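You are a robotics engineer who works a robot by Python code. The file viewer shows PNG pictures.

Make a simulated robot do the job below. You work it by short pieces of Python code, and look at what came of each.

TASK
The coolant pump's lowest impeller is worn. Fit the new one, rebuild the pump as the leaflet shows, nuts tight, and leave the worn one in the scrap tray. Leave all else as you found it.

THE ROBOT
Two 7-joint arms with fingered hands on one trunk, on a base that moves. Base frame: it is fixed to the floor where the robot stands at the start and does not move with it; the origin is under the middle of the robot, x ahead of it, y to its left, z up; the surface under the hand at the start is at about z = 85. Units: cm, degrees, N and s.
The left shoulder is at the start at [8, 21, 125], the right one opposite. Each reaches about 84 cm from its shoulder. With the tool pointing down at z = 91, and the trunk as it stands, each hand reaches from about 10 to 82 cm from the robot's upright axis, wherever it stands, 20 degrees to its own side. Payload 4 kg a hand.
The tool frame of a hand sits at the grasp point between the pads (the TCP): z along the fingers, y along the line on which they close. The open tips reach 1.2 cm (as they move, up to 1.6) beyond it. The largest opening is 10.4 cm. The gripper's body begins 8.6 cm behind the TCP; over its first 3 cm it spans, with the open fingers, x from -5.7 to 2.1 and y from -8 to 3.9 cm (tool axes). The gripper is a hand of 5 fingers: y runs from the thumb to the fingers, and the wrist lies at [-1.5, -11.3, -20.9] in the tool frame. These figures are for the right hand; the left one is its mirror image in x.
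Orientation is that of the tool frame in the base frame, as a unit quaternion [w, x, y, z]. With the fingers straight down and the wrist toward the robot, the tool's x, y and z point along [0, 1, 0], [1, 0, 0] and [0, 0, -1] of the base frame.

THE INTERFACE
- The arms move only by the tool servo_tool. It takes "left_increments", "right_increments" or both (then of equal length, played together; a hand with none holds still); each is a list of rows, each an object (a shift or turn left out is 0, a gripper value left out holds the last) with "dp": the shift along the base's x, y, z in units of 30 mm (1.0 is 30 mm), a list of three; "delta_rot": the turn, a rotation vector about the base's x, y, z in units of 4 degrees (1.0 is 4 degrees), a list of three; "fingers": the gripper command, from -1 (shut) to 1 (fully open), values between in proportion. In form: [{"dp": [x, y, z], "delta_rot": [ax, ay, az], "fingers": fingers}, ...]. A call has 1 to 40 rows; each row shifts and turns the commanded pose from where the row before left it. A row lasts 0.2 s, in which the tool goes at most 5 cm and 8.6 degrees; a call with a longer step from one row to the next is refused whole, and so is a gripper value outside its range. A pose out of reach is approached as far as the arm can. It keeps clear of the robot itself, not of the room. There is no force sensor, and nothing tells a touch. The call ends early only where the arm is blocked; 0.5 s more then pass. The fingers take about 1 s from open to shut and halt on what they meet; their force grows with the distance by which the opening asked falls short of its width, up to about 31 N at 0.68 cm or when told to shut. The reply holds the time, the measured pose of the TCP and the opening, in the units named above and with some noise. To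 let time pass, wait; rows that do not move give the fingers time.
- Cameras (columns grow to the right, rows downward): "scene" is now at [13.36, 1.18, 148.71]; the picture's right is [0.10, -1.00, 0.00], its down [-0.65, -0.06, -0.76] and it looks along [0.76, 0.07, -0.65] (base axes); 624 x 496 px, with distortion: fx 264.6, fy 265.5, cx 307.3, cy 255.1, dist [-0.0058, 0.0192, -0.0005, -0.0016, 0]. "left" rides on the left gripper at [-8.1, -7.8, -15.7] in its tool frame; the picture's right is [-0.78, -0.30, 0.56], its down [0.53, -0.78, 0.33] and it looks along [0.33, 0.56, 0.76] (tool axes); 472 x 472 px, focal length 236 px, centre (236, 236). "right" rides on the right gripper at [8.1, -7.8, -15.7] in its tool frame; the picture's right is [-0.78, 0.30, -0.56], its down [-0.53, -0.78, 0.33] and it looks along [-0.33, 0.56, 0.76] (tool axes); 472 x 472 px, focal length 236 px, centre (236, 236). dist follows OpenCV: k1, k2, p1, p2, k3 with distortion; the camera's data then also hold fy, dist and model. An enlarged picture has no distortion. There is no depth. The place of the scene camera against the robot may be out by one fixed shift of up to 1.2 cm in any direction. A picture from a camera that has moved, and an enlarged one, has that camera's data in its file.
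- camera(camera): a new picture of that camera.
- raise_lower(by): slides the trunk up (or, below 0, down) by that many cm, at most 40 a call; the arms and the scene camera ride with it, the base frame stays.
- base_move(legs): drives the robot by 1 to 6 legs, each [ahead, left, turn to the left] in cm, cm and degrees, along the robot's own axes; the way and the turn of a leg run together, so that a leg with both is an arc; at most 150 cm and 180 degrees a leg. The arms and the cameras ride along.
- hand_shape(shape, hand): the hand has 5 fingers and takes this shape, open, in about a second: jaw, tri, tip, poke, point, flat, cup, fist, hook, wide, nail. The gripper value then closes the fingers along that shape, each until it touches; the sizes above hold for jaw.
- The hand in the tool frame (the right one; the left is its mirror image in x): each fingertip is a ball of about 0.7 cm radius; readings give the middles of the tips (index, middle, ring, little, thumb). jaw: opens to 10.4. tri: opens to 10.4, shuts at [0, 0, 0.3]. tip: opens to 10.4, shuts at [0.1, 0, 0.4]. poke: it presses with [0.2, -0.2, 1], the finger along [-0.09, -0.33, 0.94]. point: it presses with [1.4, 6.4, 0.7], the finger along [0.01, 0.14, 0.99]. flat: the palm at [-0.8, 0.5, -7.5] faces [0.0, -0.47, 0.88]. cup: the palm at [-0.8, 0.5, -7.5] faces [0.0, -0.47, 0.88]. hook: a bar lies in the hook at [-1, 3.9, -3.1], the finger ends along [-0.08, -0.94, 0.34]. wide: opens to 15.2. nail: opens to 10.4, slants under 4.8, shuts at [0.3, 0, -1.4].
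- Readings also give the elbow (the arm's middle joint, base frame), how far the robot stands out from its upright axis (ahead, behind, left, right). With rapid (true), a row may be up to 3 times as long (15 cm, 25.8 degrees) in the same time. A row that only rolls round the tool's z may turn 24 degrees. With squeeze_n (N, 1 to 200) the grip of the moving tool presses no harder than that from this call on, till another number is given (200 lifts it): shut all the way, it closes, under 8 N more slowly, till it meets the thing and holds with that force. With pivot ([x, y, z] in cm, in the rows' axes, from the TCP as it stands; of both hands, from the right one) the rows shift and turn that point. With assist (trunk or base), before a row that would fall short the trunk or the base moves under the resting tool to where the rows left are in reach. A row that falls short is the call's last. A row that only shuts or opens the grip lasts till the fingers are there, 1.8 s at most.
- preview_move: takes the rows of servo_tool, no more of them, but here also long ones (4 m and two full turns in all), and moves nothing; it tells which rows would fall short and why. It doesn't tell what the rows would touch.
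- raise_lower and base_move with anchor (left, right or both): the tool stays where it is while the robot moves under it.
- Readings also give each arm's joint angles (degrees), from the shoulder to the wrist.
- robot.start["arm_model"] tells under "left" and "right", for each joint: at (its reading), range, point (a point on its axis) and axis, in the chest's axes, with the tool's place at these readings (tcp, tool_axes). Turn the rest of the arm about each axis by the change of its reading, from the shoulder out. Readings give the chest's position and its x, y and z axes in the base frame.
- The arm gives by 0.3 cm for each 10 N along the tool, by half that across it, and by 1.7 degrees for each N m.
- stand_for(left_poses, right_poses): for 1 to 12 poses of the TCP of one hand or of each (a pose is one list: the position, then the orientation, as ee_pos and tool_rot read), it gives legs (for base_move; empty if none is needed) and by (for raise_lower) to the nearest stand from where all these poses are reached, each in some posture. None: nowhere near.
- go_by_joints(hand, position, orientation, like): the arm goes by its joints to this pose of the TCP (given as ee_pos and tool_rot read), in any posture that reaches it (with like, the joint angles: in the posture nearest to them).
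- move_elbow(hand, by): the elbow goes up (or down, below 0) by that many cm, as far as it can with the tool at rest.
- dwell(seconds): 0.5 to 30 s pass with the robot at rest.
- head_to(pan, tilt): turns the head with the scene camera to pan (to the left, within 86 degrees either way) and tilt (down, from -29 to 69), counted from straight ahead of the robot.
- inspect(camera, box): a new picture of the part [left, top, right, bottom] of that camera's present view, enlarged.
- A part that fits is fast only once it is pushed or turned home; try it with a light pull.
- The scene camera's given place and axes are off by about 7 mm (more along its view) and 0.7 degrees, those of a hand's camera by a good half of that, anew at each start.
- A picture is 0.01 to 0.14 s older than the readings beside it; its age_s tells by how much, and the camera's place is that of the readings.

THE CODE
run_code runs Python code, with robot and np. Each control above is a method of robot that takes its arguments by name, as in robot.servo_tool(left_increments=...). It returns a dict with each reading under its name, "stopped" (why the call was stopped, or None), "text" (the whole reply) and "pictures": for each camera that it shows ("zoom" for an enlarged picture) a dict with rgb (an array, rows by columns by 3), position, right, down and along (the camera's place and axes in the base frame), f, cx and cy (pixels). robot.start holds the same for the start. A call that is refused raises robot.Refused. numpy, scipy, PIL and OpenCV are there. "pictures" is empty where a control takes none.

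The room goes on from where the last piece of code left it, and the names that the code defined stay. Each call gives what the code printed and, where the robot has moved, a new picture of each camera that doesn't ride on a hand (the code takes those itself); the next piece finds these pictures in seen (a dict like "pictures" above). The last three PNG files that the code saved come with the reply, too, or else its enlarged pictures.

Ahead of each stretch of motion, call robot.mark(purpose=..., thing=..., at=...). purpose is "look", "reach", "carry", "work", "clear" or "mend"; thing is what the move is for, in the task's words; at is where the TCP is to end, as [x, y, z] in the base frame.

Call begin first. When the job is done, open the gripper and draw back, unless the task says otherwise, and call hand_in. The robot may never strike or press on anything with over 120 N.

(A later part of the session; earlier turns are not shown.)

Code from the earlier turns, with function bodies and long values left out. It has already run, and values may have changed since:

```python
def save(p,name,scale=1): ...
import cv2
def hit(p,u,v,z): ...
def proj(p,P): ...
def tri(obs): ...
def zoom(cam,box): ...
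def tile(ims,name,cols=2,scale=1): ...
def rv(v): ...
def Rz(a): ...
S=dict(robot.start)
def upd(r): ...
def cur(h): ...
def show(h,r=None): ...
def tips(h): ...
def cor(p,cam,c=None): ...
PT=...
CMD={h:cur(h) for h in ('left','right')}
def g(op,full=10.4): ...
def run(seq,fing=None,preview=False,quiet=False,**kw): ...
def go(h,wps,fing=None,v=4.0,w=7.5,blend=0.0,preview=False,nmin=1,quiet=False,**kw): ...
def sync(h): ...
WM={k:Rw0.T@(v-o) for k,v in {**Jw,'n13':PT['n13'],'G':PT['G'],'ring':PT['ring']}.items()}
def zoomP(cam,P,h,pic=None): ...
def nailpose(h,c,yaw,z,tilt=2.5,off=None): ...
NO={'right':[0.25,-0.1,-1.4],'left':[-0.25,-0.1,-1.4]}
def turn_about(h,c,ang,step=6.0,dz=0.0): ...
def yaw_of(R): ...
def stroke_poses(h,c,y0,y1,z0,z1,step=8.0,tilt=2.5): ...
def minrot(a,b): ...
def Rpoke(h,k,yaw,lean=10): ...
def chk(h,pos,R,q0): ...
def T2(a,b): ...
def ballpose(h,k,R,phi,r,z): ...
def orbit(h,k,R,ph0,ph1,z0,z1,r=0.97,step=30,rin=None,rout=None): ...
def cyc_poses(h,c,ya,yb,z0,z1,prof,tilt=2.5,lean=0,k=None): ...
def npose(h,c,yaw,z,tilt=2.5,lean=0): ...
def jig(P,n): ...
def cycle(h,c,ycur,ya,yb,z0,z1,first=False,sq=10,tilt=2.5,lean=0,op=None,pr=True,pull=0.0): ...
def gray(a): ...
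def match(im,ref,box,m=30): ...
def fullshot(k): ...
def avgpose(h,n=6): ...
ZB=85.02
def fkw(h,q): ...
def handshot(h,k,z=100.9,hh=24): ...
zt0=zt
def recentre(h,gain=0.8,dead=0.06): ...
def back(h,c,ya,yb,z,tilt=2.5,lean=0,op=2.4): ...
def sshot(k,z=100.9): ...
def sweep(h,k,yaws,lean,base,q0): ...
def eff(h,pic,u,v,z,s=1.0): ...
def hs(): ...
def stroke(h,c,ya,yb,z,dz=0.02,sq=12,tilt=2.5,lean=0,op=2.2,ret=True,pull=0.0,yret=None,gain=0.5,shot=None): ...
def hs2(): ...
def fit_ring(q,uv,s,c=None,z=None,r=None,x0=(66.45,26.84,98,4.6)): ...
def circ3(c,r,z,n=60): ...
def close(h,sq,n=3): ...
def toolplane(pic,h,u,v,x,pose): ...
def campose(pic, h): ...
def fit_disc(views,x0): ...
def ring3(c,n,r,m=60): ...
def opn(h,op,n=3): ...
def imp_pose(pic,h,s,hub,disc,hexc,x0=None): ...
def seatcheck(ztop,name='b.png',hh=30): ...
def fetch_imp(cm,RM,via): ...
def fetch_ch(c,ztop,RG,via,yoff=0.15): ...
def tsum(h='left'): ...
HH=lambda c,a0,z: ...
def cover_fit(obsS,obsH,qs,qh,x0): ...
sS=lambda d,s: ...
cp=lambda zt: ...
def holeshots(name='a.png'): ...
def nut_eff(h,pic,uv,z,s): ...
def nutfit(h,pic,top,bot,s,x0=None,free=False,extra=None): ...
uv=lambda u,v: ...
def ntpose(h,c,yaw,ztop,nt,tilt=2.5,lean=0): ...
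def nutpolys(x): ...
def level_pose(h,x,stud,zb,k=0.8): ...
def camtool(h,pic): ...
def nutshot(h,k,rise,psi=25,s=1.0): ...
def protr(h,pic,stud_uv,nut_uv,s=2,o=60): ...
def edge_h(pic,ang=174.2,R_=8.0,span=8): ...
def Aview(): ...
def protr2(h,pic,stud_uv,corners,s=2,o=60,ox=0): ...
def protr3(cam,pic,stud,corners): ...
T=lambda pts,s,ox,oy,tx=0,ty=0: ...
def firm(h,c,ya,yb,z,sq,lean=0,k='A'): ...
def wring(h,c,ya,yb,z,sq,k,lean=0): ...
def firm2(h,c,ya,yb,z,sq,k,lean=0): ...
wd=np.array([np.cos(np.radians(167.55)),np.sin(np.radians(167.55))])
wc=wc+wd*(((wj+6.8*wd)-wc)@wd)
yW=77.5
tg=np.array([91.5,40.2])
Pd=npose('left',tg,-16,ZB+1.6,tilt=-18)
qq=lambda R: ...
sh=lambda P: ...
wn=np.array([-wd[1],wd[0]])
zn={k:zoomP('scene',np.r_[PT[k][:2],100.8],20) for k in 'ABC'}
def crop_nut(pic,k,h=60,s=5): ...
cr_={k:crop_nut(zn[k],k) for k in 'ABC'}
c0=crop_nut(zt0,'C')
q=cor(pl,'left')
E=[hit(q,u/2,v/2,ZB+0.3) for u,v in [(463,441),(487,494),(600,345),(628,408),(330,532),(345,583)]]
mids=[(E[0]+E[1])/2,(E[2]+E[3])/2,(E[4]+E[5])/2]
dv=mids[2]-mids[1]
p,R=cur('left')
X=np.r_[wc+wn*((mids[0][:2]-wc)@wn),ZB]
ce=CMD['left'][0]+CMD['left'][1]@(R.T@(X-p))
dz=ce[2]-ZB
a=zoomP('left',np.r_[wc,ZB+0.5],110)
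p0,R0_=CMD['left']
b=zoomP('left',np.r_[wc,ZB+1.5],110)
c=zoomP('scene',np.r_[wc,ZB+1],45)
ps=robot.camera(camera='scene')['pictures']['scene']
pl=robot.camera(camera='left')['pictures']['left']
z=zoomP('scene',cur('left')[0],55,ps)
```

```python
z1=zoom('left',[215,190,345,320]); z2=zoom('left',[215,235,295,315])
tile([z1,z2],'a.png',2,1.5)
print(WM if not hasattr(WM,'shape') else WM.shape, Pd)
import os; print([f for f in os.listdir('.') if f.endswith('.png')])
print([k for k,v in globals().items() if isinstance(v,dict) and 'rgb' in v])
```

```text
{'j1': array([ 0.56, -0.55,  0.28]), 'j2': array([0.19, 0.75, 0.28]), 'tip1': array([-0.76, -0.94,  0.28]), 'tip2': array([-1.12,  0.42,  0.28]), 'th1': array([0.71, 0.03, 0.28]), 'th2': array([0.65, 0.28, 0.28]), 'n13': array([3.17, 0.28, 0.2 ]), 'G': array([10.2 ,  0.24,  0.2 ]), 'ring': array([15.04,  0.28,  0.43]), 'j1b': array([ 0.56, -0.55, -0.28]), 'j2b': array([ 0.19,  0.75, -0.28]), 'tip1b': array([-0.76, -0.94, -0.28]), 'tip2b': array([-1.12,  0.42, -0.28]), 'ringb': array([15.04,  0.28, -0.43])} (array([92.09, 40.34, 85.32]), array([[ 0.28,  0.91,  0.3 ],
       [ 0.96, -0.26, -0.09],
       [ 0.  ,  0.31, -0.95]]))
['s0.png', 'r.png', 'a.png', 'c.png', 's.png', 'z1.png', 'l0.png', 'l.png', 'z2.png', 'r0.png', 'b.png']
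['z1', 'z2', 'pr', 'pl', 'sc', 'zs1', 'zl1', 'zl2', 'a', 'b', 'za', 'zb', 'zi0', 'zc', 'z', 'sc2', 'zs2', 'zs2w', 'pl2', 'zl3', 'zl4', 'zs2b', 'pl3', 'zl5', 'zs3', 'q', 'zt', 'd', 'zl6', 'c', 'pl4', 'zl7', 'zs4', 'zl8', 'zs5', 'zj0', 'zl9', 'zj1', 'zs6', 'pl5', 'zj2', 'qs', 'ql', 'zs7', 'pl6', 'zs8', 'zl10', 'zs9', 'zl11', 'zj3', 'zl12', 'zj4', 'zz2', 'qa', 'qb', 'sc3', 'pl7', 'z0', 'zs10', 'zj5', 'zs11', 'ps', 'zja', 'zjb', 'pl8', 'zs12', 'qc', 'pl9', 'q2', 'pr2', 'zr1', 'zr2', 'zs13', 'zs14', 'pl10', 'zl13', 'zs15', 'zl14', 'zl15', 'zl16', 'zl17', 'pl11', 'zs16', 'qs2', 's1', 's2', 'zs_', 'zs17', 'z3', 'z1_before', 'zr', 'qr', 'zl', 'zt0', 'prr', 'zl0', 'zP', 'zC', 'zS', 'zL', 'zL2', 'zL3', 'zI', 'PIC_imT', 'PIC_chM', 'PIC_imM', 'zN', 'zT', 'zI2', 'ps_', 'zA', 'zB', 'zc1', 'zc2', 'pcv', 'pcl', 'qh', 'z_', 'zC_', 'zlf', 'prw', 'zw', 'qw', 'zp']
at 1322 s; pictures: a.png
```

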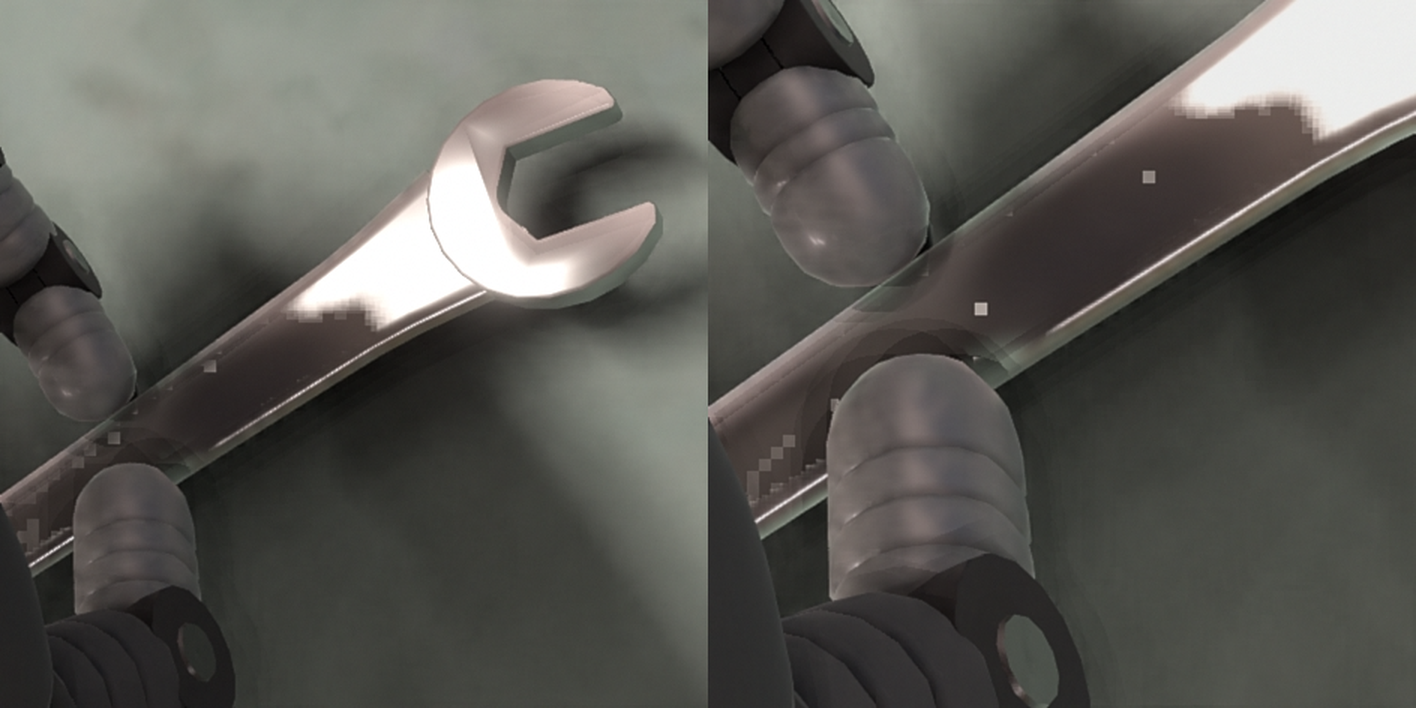

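```python
robot.mark(purpose='carry',thing='wrench',at=[91.5,40.6,86.0])
r=upd(robot.base_move(legs=[[9.0,1.5,0]])); print(r['stopped'],S['robot x, y, heading'],S['chest position'])
sync('left'); sync('right'); show('left'); show('right'); print(S['left_fingertips'])
tg=np.array([91.8,40.4]); yT=-17
wps=[npose('left',(70,52),55,ZB+3.4,4),npose('left',(81,49),15,ZB+3.4,4),npose('left',tg,yT,ZB+2.3,4)]
go('left',wps,v=2.5,w=6,blend=1.5,preview=True)
pl=robot.camera(camera='left')['pictures']['left']; z1=zoom('left',[215,190,345,320]); tile([pl,z1],'a.png',2,1.3)
```

```text
None [18.42, 35.73, -6.2] [18.65, 35.58, 126.42]
left t 1324.2 pos [62.47 51.06 85.95] yaw 77.2 tilt 3.9 open 0.75 q [35.4, 59.4, -102.9, 93.7, 40.1, -108.8, 146.0] elbow [49.65, 70.64, 111.75] 
right t 1324.2 pos [ 59.34 -15.28 107.03] yaw -25.3 tilt 2.7 open 9.56 q [-8.6, 98.5, 92.8, 98.3, -64.8, -75.2, -75.4] elbow [53.63, 17.56, 130.94] 
[[-0.28, 0.99, -1.2], [0.84, -0.24, -5.87], [2.54, -0.5, -6.53], [3.65, -0.56, -7.02], [-0.26, -1.44, -1.49]]
18 rows: every row is in reach
left fingertips at the last pose, as now bent (base frame): [[92.8, 40.1, 87.2], [92.3, 41.4, 91.9], [92.5, 43.1, 92.5], [92.9, 44.2, 93.0], [90.5, 40.9, 87.6]]
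at 1325 s; pictures: scene, a.png
```

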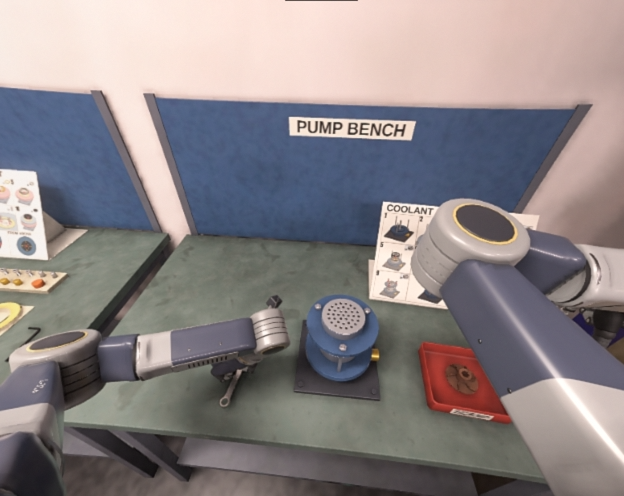

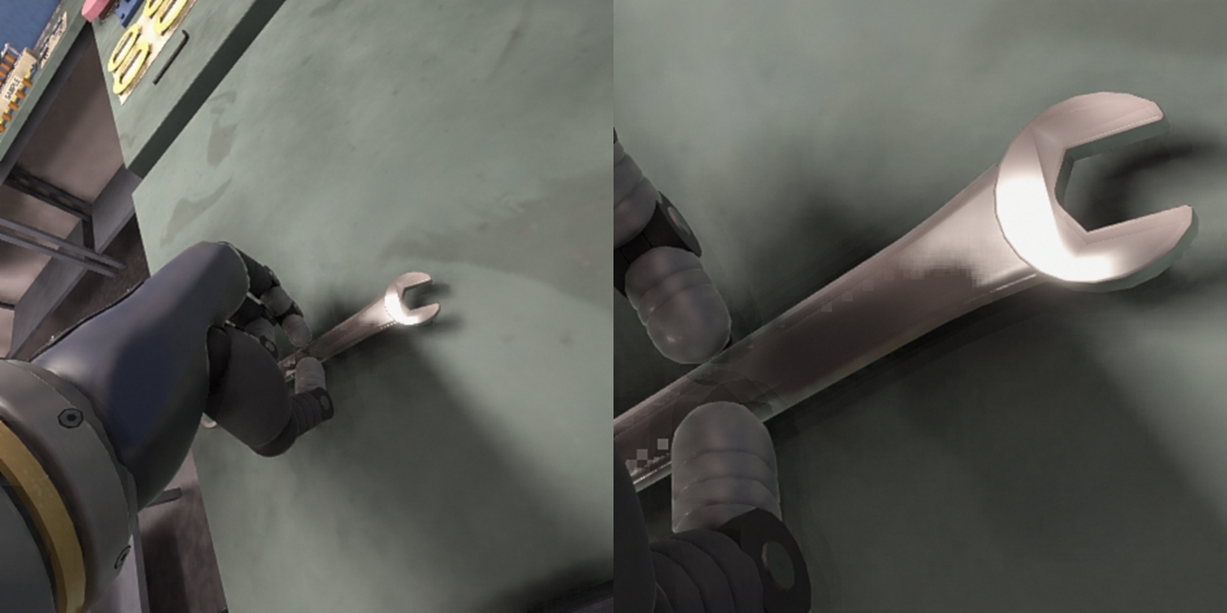

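```python
wps=[npose('left',(70,52),55,ZB+3.1,4),npose('left',(81,49),15,ZB+3.0,4),npose('left',tg,yT,ZB+2.2,4)]
r=go('left',wps,v=2.5,w=6,blend=1.5); print(S['left_fingertips']); print(tips('left')[[0,4]])
pl=robot.camera(camera='left')['pictures']['left']; z1=zoom('left',[215,190,345,320]); 
ps=robot.camera(camera='scene')['pictures']['scene']; z=zoomP('scene',cur('left')[0],45,ps)
tile([pl,z1,z],'a.png',3,1.1)
```

```text
left t 1331.2 pos [91.73 40.7  86.01] yaw -16.7 tilt 3.7 open 0.75 q [6.3, 71.1, -90.3, 22.2, 77.5, -39.3, 9.4] elbow [56.64, 58.26, 116.52] 
   meas-cmd [-0.16  0.01  0.19] [-0.22 -0.28  0.33]
[[-0.28, 0.99, -1.2], [0.84, -0.24, -5.87], [2.54, -0.5, -6.53], [3.65, -0.56, -7.02], [-0.26, -1.44, -1.49]]
[[92.67 40.13 87.14]
 [90.37 40.84 87.59]]
at 1332 s; pictures: scene
```

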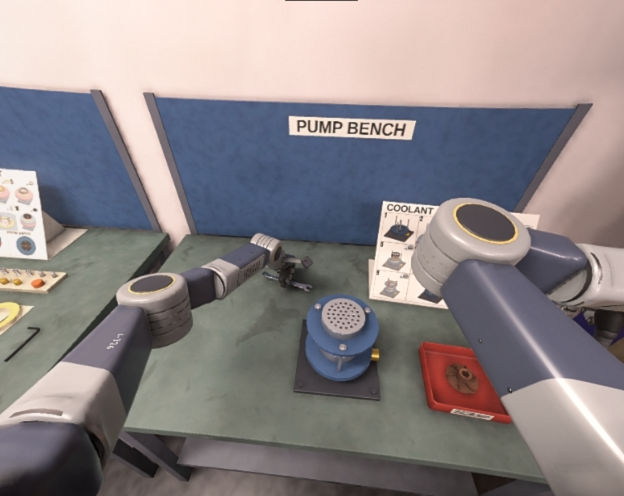

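```python
tile([pl,z1],'w1.png',2,1.4); save(z,'w2.png',1.6)
```

```text
at 1332 s; pictures: w1.png, w2.png
```

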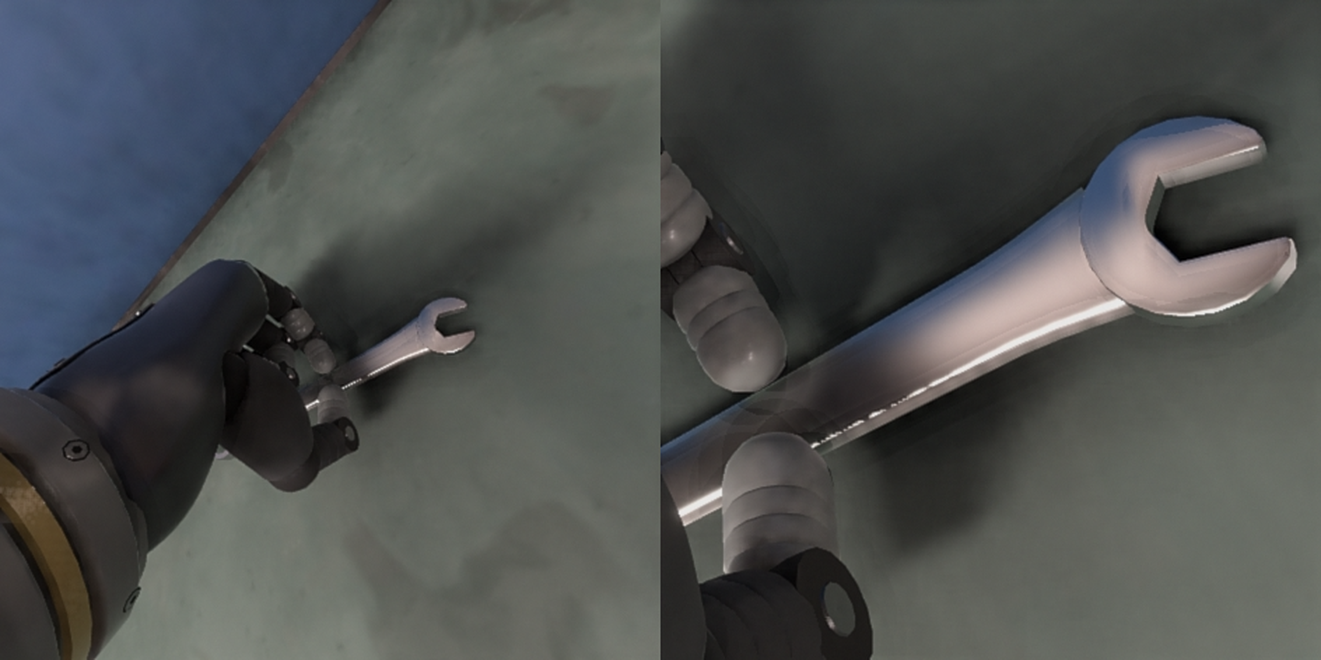

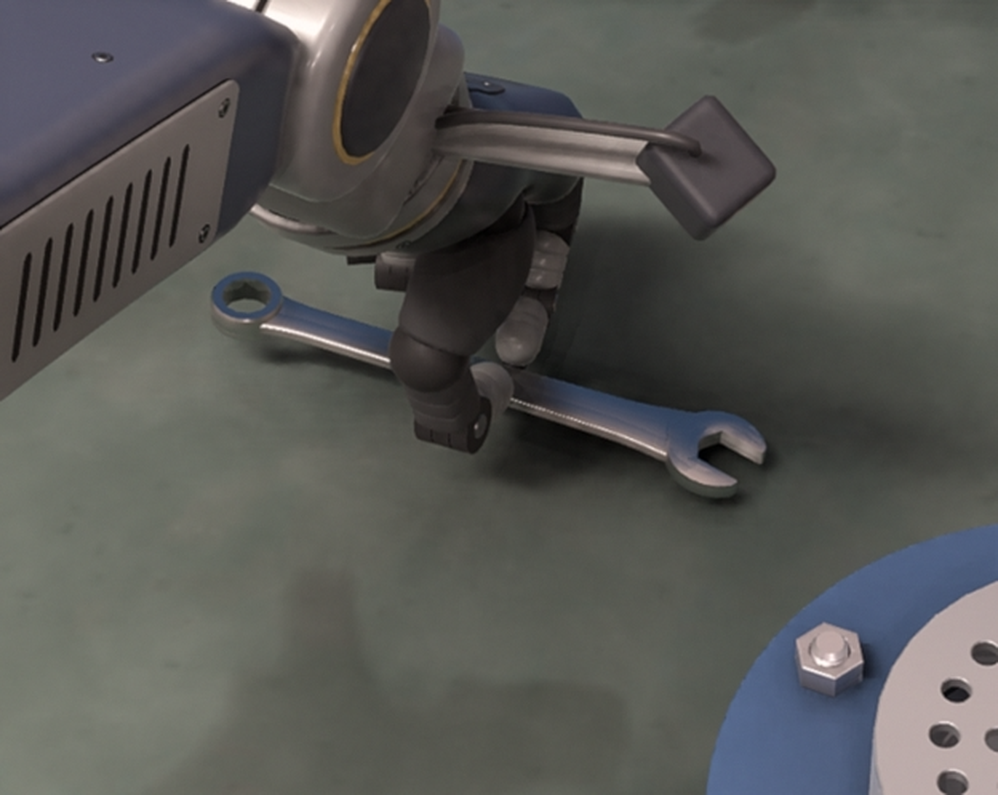

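```python
robot.mark(purpose='mend',thing='wrench',at=[91.8,40.7,85.4])
def wl(n):
    pl=robot.camera(camera='left')['pictures']['left']; z1=zoom('left',[185,180,355,350])
    ps=robot.camera(camera='scene')['pictures']['scene']; z=zoomP('scene',cur('left')[0]+[0,0,1],34,ps)
    tile([z1,z],n,2,1.4); print(S['left_opening'],S['left_fingertips'][0],S['left_fingertips'][4]); print(tips('left')[[0,4]]); return z1,z
r=go('left',[npose('left',tg,yT,ZB+1.7,4)],nmin=2)
r=close('left',200,4); show('left',r)
zw1,zw2=wl('w3.png')
```

```text
left t 1332.4 pos [91.88 40.61 85.53] yaw -16.8 tilt 3.6 open 0.75 q [5.5, 70.7, -89.8, 20.8, 77.9, -38.8, 8.3] elbow [56.95, 57.7, 116.16] 
   meas-cmd [-0.01 -0.08  0.21] [ 0.01 -0.4   0.23]
left t 1333.9 pos [91.78 40.66 85.54] yaw -16.8 tilt 3.7 open 0.01 q [5.8, 70.6, -89.8, 21.1, 77.7, -38.8, 8.5] elbow [56.68, 57.81, 116.01] 
0.01 [-0.5, 0.29, -1.36] [-0.07, -0.52, -1.49]
[[92.   40.07 86.88]
 [91.35 40.71 87.06]]
at 1334 s; pictures: scene, w3.png
```

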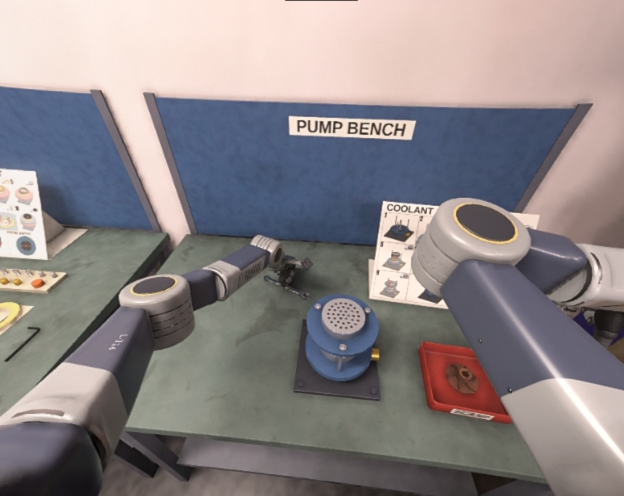

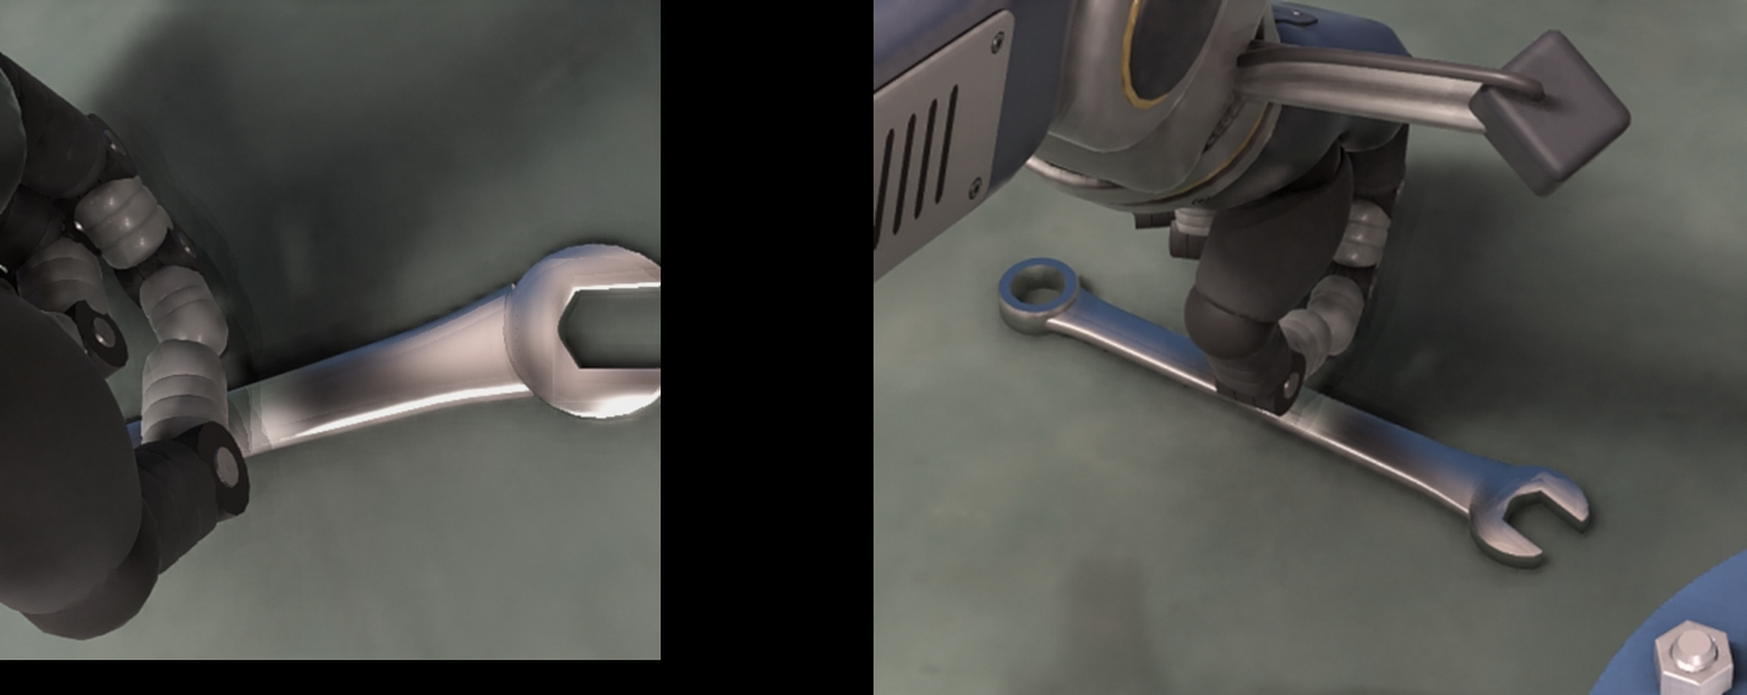

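```python
zs_=zoomP('scene',[90.5,40,85.4],34); zl_=zoom('left',[170,170,400,400])
save(zs_,'w4.png',2); save(zl_,'w5.png',2)
print(zs_['rgb'].shape,zl_['rgb'].shape)
```

```text
(497, 624, 3) (472, 472, 3)
at 1337 s; pictures: w4.png, w5.png
```

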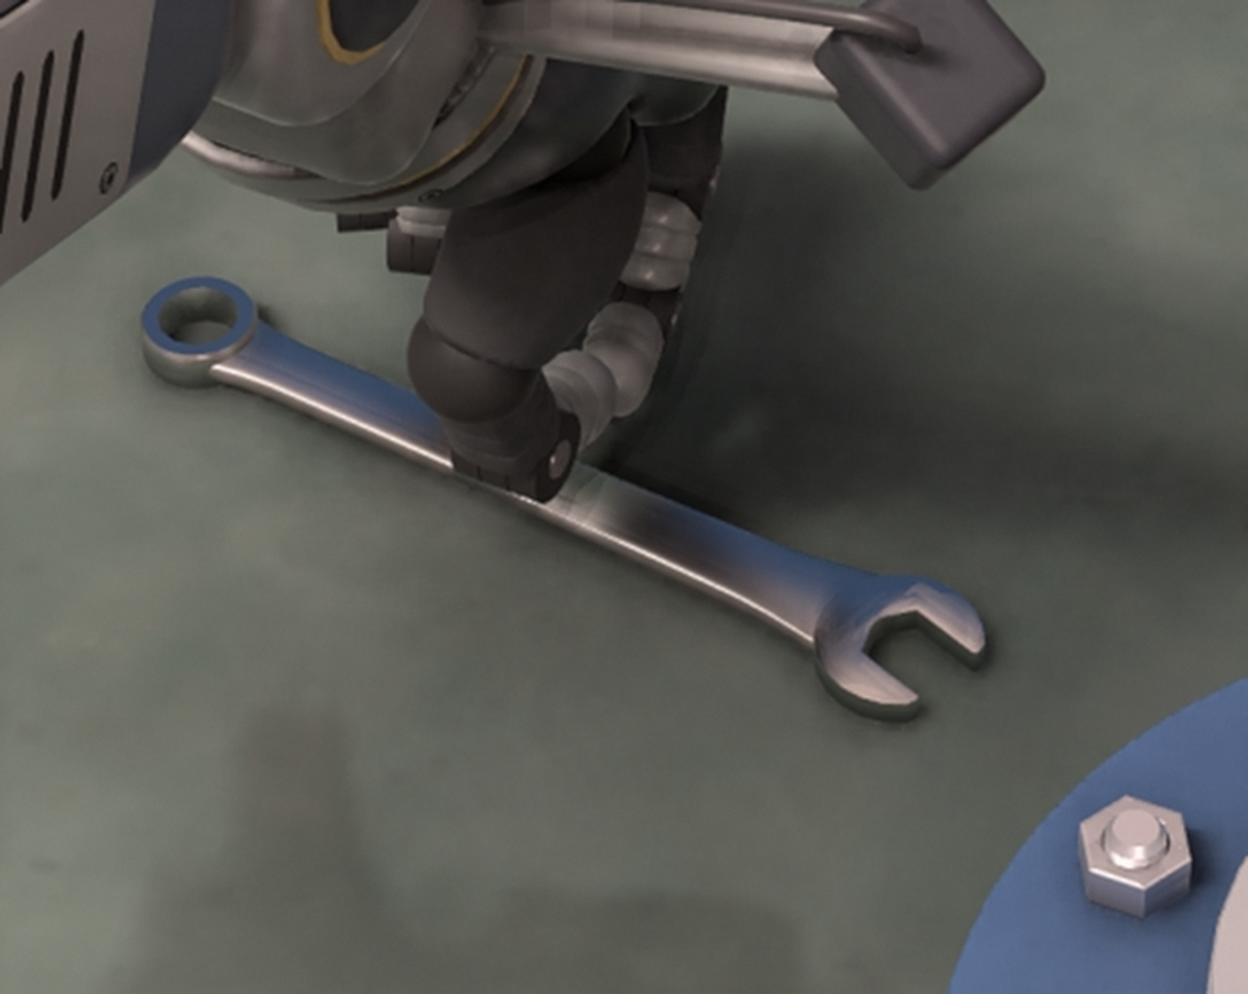

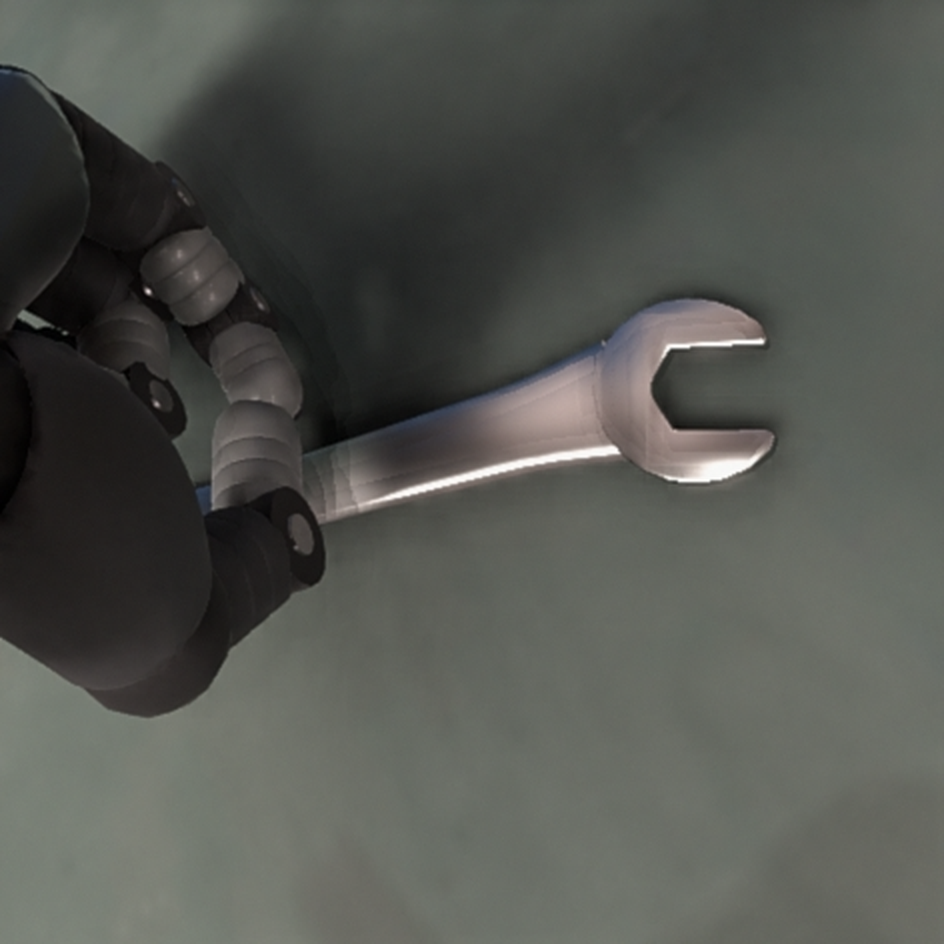

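```python
qs=cor(zs_,'scene'); ql=cor(zl_,'left')
def T(a,b): 
    X,e=tri([(qs,a[0]/2,a[1]/2),(ql,b[0]/2,b[1]/2)]); return X,np.round(e,2)
print('corner far',T((918,612),(668,348))); print('corner near',T((866,652),(674,429)))
print('tip far',T((980,654),(765,342))); print('tip near',T((918,700),(772,432)))
print('hits left',[hit(ql,u/2,v/2,ZB+0.56) for u,v in [(668,348),(674,429),(652,386),(330,478),(450,438)]])
print('hits scene',[hit(qs,u/2,v/2,ZB+z) for u,v,z in [(918,612,.56),(866,652,.56),(200,316,.86),(360,400,.55),(680,542,.55)]])
p,R=cur('left')
X,e=T((559,459),(301,533)); print('IP disc',X,e,'tool',R.T@(X-p))
X,e=T((675,320),(258,298)); print('DIP disc',X,e,'tool',R.T@(X-p))
print(S['left_fingertips'])
```

```text
corner far (array([87.66, 34.72, 85.63]), array([0.02, 0.02]))
corner near (array([86.7 , 35.62, 85.68]), array([0.02, 0.02]))
tip far (array([86.67, 33.68, 85.66]), array([0.01, 0.01]))
tip near (array([85.7 , 34.71, 85.6 ]), array([0.04, 0.04]))
hits left [array([87.68, 34.7 , 85.58]), array([86.73, 35.6 , 85.58]), array([87.44, 35.33, 85.58]), array([90.47, 40.58, 85.58]), array([89.3 , 38.36, 85.58])]
hits scene [array([87.71, 34.74, 85.58]), array([86.79, 35.64, 85.58]), array([94.65, 47.95, 85.88]), array([92.81, 44.87, 85.57]), array([89.35, 38.94, 85.57])]
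IP disc [89.22 40.92 87.75] [0.08 0.08] tool [-0.49 -2.66 -2.04]
DIP disc [93.74 39.12 86.66] [0.04 0.04] tool [-0.91  2.25 -1.27]
[[-0.5, 0.29, -1.36], [0.93, -0.37, -5.16], [2.52, -0.64, -5.88], [3.6, -0.81, -6.56], [-0.07, -0.52, -1.49]]
at 1337 s; pictures: none, as the robot has not moved
```

```python
from scipy.optimize import least_squares
# model (plain face up) from the present flat pose
P_now={'cf':hit(ql,334,174,ZB+.56),'cn':hit(ql,337,214.5,ZB+.56),'tf':hit(ql,765/2,171,ZB+.56),'tn':hit(ql,386,216,ZB+.56),'ring':hit(qs,100,158,ZB+.86)}
s1_,s2_=hit(qs,180,200,ZB+.55),hit(qs,340,271,ZB+.55)
u=np.r_[(s1_-s2_)[:2],0]; u/=np.linalg.norm(u); print('dir',np.degrees(np.arctan2(u[1],u[0])))
O=P_now['ring']-u*8.24; O[2]=ZB+0.35; Rw=np.c_[u,np.cross([0,0,1],u),[0,0,1]]
M={k:Rw.T@(v-O) for k,v in P_now.items()}; print('COM',O,M)
qa=cor(z1,'left'); qb=cor(z,'scene')
obsA={'cf':((1160-661)/1.4,177/1.4),'cn':((1180-661)/1.4,261/1.4),'tf':((1262-661)/1.4,147/1.4),'tn':((1292-661)/1.4,240/1.4)}
obsB={'cf':(721/1.6,431/1.6),'cn':(699/1.6,456/1.6),'tf':(765/1.6,452/1.6),'tn':(735/1.6,485/1.6),'ring':(247/1.6,292/1.6)}
def res(x):
    Rr=rv(x[3:])@Rw; e=[]
    for q_,ob in((qa,obsA),(qb,obsB)):
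        for k,uv in ob.items(): e+=list(proj(q_,x[:3]+Rr@M[k])[0]-uv)
    return e
f=least_squares(res,np.r_[O+[1,0,1],0,0,0.2]); Rr=rv(f.x[3:])@Rw; print(f.x[:3],Rr,np.round(f.fun,1))
print('tips then',[92.67,40.13,87.14],[90.37,40.84,87.59])
for t in ([92.67,40.13,87.14],[90.37,40.84,87.59]): print(Rr.T@(np.array(t)-f.x[:3]))
# shank outline in the flat pose
print([Rw.T@(hit(ql,a/2,b/2,ZB+zz)-O) for a,b,zz in [(330,445,.5),(340,519,.25),(450,405,.5),(460,486,.25),(690,299,.56),(700,483,.4)]])
```

```text
dir 59.73472150263394
COM [90.49 40.83 85.37] {'cf': array([-6.71, -0.66,  0.21]), 'cn': array([-6.41,  0.62,  0.21]), 'tf': array([-8.09, -0.31,  0.21]), 'tn': array([-7.74,  1.03,  0.21]), 'ring': array([8.24, 0.  , 0.51])}
[91.56 40.58 86.83] [[ 0.33 -0.94 -0.  ]
 [ 0.94  0.33 -0.08]
 [ 0.08  0.03  1.  ]] [-1.4 -0.7  0.3  1.   1.9 -0.8 -1.   0.1  0.7  0.5 -0.5  1.6 -1.3  1.1  1.3 -1.9 -0.4 -0.1]
tips then [92.67, 40.13, 87.14] [90.37, 40.84, 87.59]
[-0.03 -1.19  0.35]
[-0.1   1.23  0.74]
[array([-0.31, -0.73,  0.15]), array([-0.13,  0.63, -0.1 ]), array([-2.85, -0.8 ,  0.15]), array([-2.61,  0.59, -0.1 ]), array([-7.27, -1.33,  0.21]), array([-6.51,  1.49,  0.05])]
at 1337 s; pictures: none, as the robot has not moved
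```

```python
wc=O[:2].copy(); yW=59.7-90
sync('left')
for tl in (4,6,8):
    go('left',[npose('left',wc,yW,ZB+1.9,tl),npose('left',wc,yW,ZB+0.9,tl),npose('left',(92.3,39.0),-16,ZB+0.9,tl),npose('left',(90.5,39.5),-16,ZB+2.2,tl)],preview=True,v=1.5,w=5)
print(S['trunk travel left (down, up)'])
```

```text
10 rows: every row is in reach
left fingertips at the last pose, as now bent (base frame): [[90.9, 39.2, 87.0], [91.0, 40.6, 91.3], [91.3, 42.2, 92.0], [91.5, 43.3, 92.6], [90.2, 39.9, 87.2]]
10 rows: every row is in reach
left fingertips at the last pose, as now bent (base frame): [[90.9, 39.2, 87.0], [91.1, 40.6, 91.3], [91.5, 42.2, 92.0], [91.6, 43.3, 92.6], [90.3, 39.9, 87.2]]
10 rows: left hand would fall short: row 6, 7 (row 6: joint 4 at its end (1 is at the shoulder); short by 0.5 cm and 2.0 degrees; another posture of the arm reaches the last pose; with assist the robot looks for a place from which the rows are in reach)
left fingertips at the last pose, as now bent (base frame): [[90.9, 39.2, 87.0], [91.3, 40.6, 91.2], [91.6, 42.1, 92.0], [91.8, 43.2, 92.6], [90.3, 39.9, 87.2]]
[-63.9, 20.1]
at 1339 s; pictures: scene
```

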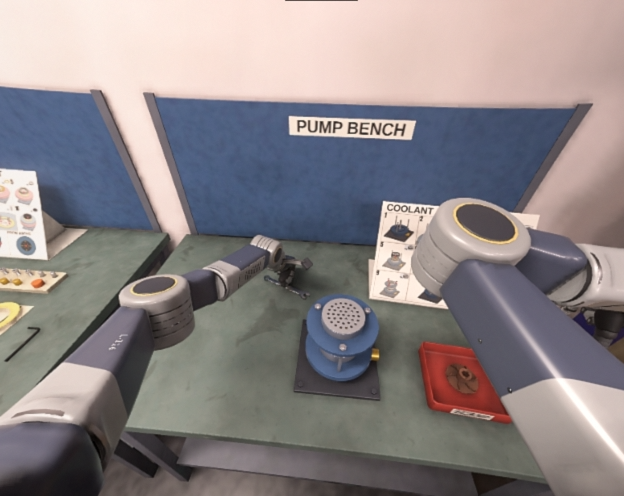

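```python
robot.mark(purpose='mend',thing='wrench',at=[90.6,41.1,84.6])
r=go('left',[npose('left',wc,yW,ZB+2.0,5)],fing=g(2.3),v=1.0,w=5,nmin=4)
print(S['left_fingertips'][0],S['left_fingertips'][4],tips('left')[[0,4]])
zl_=zoom('left',[170,170,400,400]); ql=cor(zl_,'left')
print([Rw.T@(hit(ql,a,b,ZB+.56)-O) for a,b in [(236,236)]])
im=zl_['rgb'].copy()
for P in [O+Rw@np.array(v) for v in ([0,.65,.2],[0,-.65,.2],[-2,.65,.2],[-2,-.65,.2],M['cf'],M['cn'])]:
    u_,v_=proj(ql,P)[0]; cv2.circle(im,(int(u_),int(v_)),2,(255,0,0),-1)
save({'rgb':im},'w6.png',2)
```

```text
left t 1340.2 pos [90.85 41.2  85.43] yaw -30.4 tilt 5.2 open 2.32 q [7.2, 69.7, -82.5, 19.5, 85.1, -42.3, -16.8] elbow [56.22, 58.49, 115.87] 
   meas-cmd [ 0.22  0.1  -0.19] [ 0.25  0.06 -0.16]
[-0.33, 1.88, -1.28] [-0.24, -1.92, -1.48] [[92.39 39.9  86.53]
 [89.19 41.89 87.08]]
[array([-2.56,  2.49,  0.21])]
at 1340 s; pictures: scene, w6.png
```

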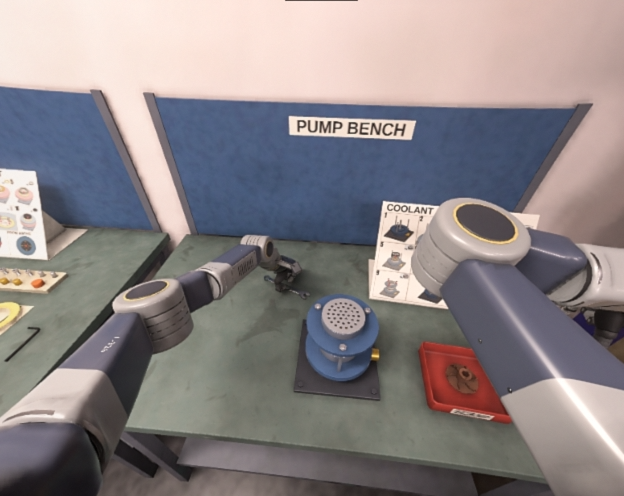

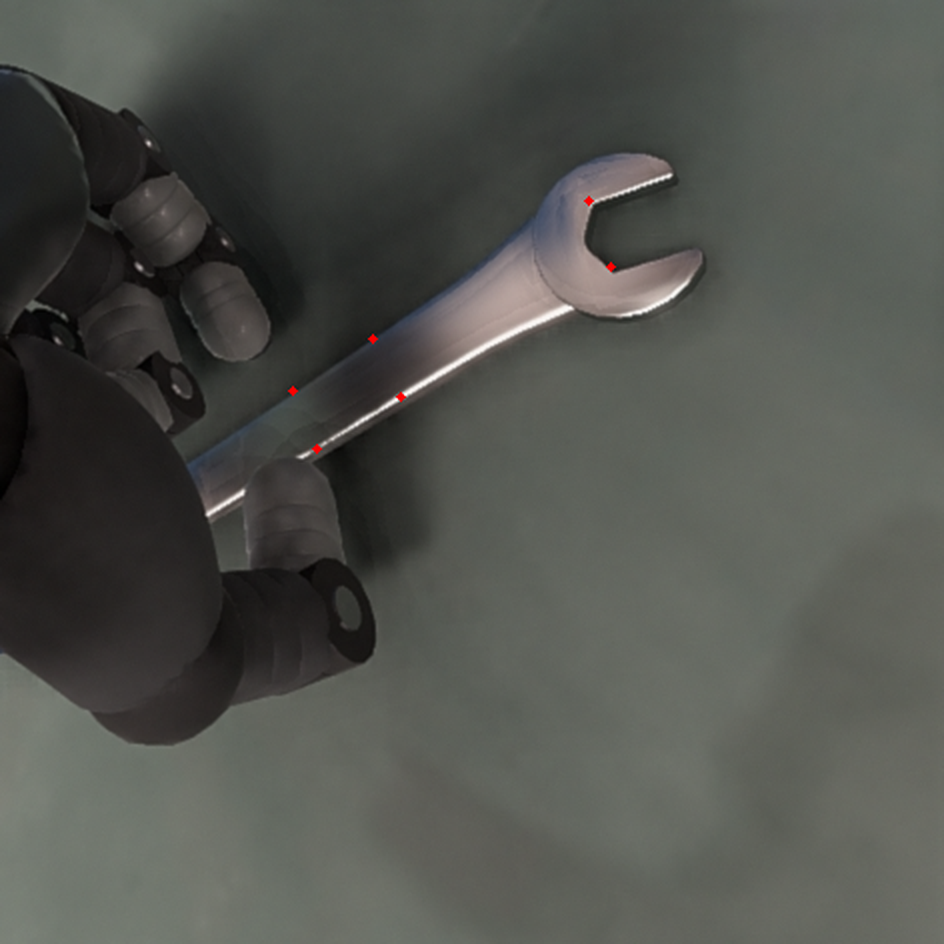

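```python
r=go('left',[npose('left',wc+[-0.15,-0.03],yW,ZB+0.92,5)],v=0.6,nmin=3); print(tips('left')[[0,4]])
r=close('left',8,4); show('left',r)
zw1,zw2=wl('w7.png')
```

```text
left t 1343.6 pos [90.57 41.07 84.54] yaw -30.5 tilt 5.1 open 2.35 q [6.2, 68.8, -81.8, 17.9, 85.3, -41.2, -17.9] elbow [56.31, 58.06, 114.92] 
   meas-cmd [0.09 0.   0.  ] [ 0.09  0.1  -0.15]
[[92.19 39.81 85.73]
 [88.91 41.76 86.19]]
left t 1345.8 pos [90.56 41.12 84.53] yaw -30.4 tilt 5.2 open 0.83 q [6.2, 68.8, -81.8, 17.8, 85.3, -41.4, -17.9] elbow [56.31, 58.06, 114.92] 
0.83 [-0.44, 0.95, -1.41] [-0.29, -1.38, -1.52]
[[91.26 40.19 85.85]
 [89.35 41.49 86.17]]
at 1346 s; pictures: scene, w7.png
```

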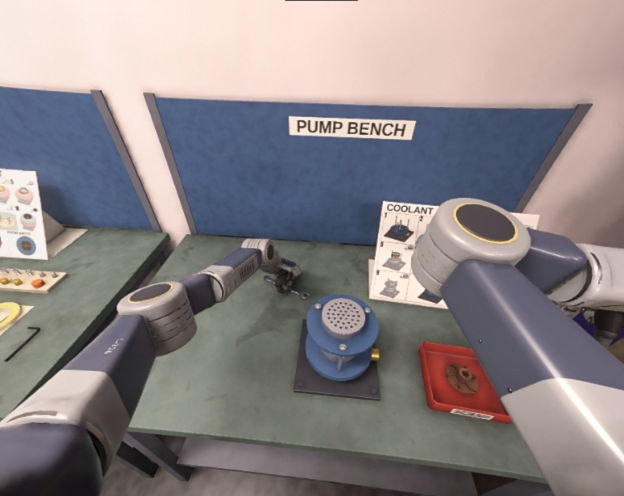

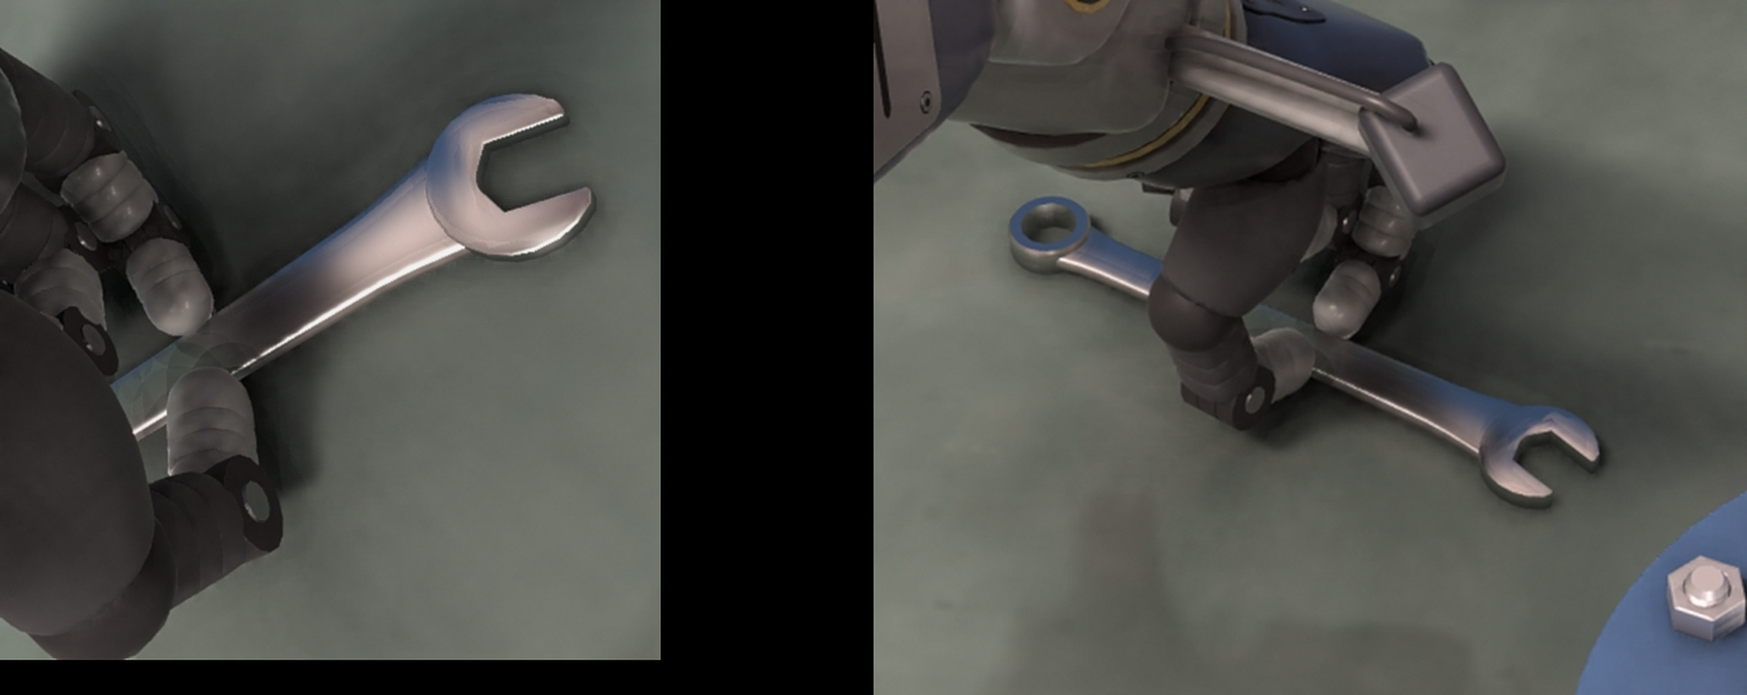

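```python
c0=np.array([92.2,39.1]); y0=-16
robot.mark(purpose='mend',thing='wrench',at=[92.4,39.3,84.5])
r=go('left',[npose('left',wc+[0.2,-0.4],yW+3,ZB+1.15,5),npose('left',c0-[0.3,-0.3],y0-2,ZB+1.15,5),npose('left',c0,y0,ZB+0.86,5)],v=1.0,w=4); print(tips('left')[[0,4]])
r=close('left',200,4); show('left',r)
zw1,zw2=wl('w8.png')
```

```text
left t 1347.9 pos [92.42 39.48 84.46] yaw -16.4 tilt 5.4 open 0.83 q [-5.1, 70.6, -81.7, 2.9, 82.8, -39.3, -3.7] elbow [56.41, 52.62, 116.06] 
   meas-cmd [ 0.16  0.09 -0.02] [-0.01  0.41 -0.44]
[[93.41 38.69 85.63]
 [91.2  39.63 86.09]]
left t 1349.1 pos [92.47 39.32 84.62] yaw -16.3 tilt 5.3 open 0.55 q [-5.2, 70.7, -81.6, 2.8, 82.9, -39.4, -3.7] elbow [56.67, 52.28, 115.93] 
0.55 [-0.34, 0.84, -1.47] [-0.2, -1.25, -1.51]
[[93.31 38.73 86.01]
 [91.35 39.44 86.24]]
at 1350 s; pictures: scene, w8.png
```

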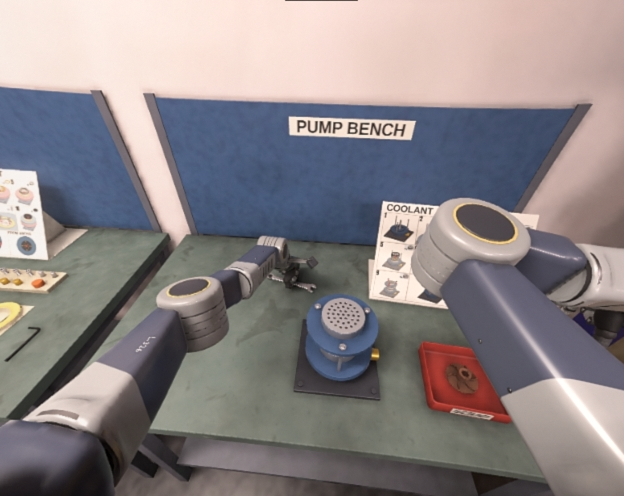

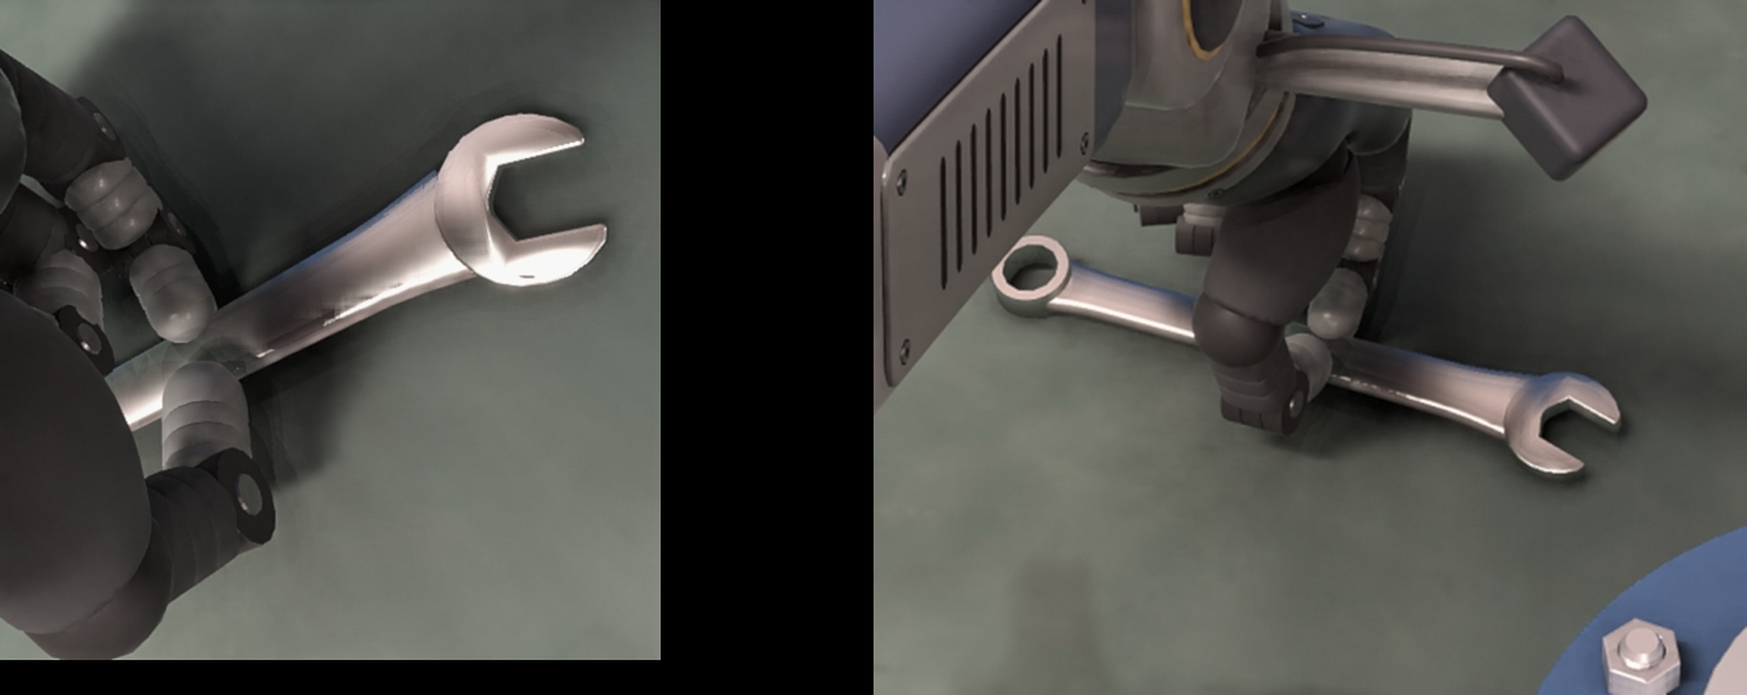

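```python
def wfit(za,zb,A,B,x0=None):
    qa=cor(za,'left'); qb=cor(zb,'scene')
    oA={k:(v[0]/1.4,v[1]/1.4) for k,v in A.items()}; oB={k:(v[0]/1.4-624,v[1]/1.4) for k,v in B.items()}
    def res(x):
        Rr=Rz(x[3])@rv([0,np.radians(x[4]),0])@rv([np.radians(x[5]),0,0]); e=[]
        for q_,ob in((qa,oA),(qb,oB)):
            for k,uv in ob.items(): e+=list(proj(q_,x[:3]+Rr@M[k])[0]-uv)
        return e
    f=least_squares(res,[92,39,85.6,74,0,-15] if x0 is None else x0); x=f.x
    Rr=Rz(x[3])@rv([0,np.radians(x[4]),0])@rv([np.radians(x[5]),0,0])
    print('COM',x[:3],'dir %.1f pitch %.1f roll %.1f'%tuple(x[3:]),'res',np.abs(f.fun).max().round(1),'tips in wrench',[Rr.T@(t-x[:3]) for t in tips('left')[[0,4]]]); return x
xw=wfit(zw1,zw2,{'cf':(497,164),'cn':(519,241),'tf':(584,140),'tn':(604,226)},{'cf':(1569,399),'cn':(1541,441),'tf':(1616,423),'tn':(1582,461),'ring':(1032,267)})
ey=np.array([np.cos(np.radians(y0)),np.sin(np.radians(y0))])
r=go('left',[npose('left',c0-0.15*ey,y0,ZB+1.35,5)],v=0.3,nmin=2); 
zw1,zw2=wl('w9.png')
```

```text
COM [92.29 39.12 85.66] dir 68.5 pitch 1.1 roll -13.3 res 3.9 tips in wrench [array([ 0.01, -1.15,  0.08]), array([-0.05,  0.83,  0.79])]
left t 1352.7 pos [92.16 39.34 84.87] yaw -16.5 tilt 5.5 open 0.35 q [-3.1, 70.7, -83.0, 6.7, 81.3, -39.9, -0.8] elbow [56.52, 53.4, 115.96] 
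   meas-cmd [ 0.04 -0.1  -0.1 ] [-0.08  0.5  -0.43]
0.35 [-0.36, 0.76, -1.46] [-0.2, -1.15, -1.42]
[[92.92 38.75 86.25]
 [91.14 39.44 86.39]]
at 1353 s; pictures: scene, w9.png
```

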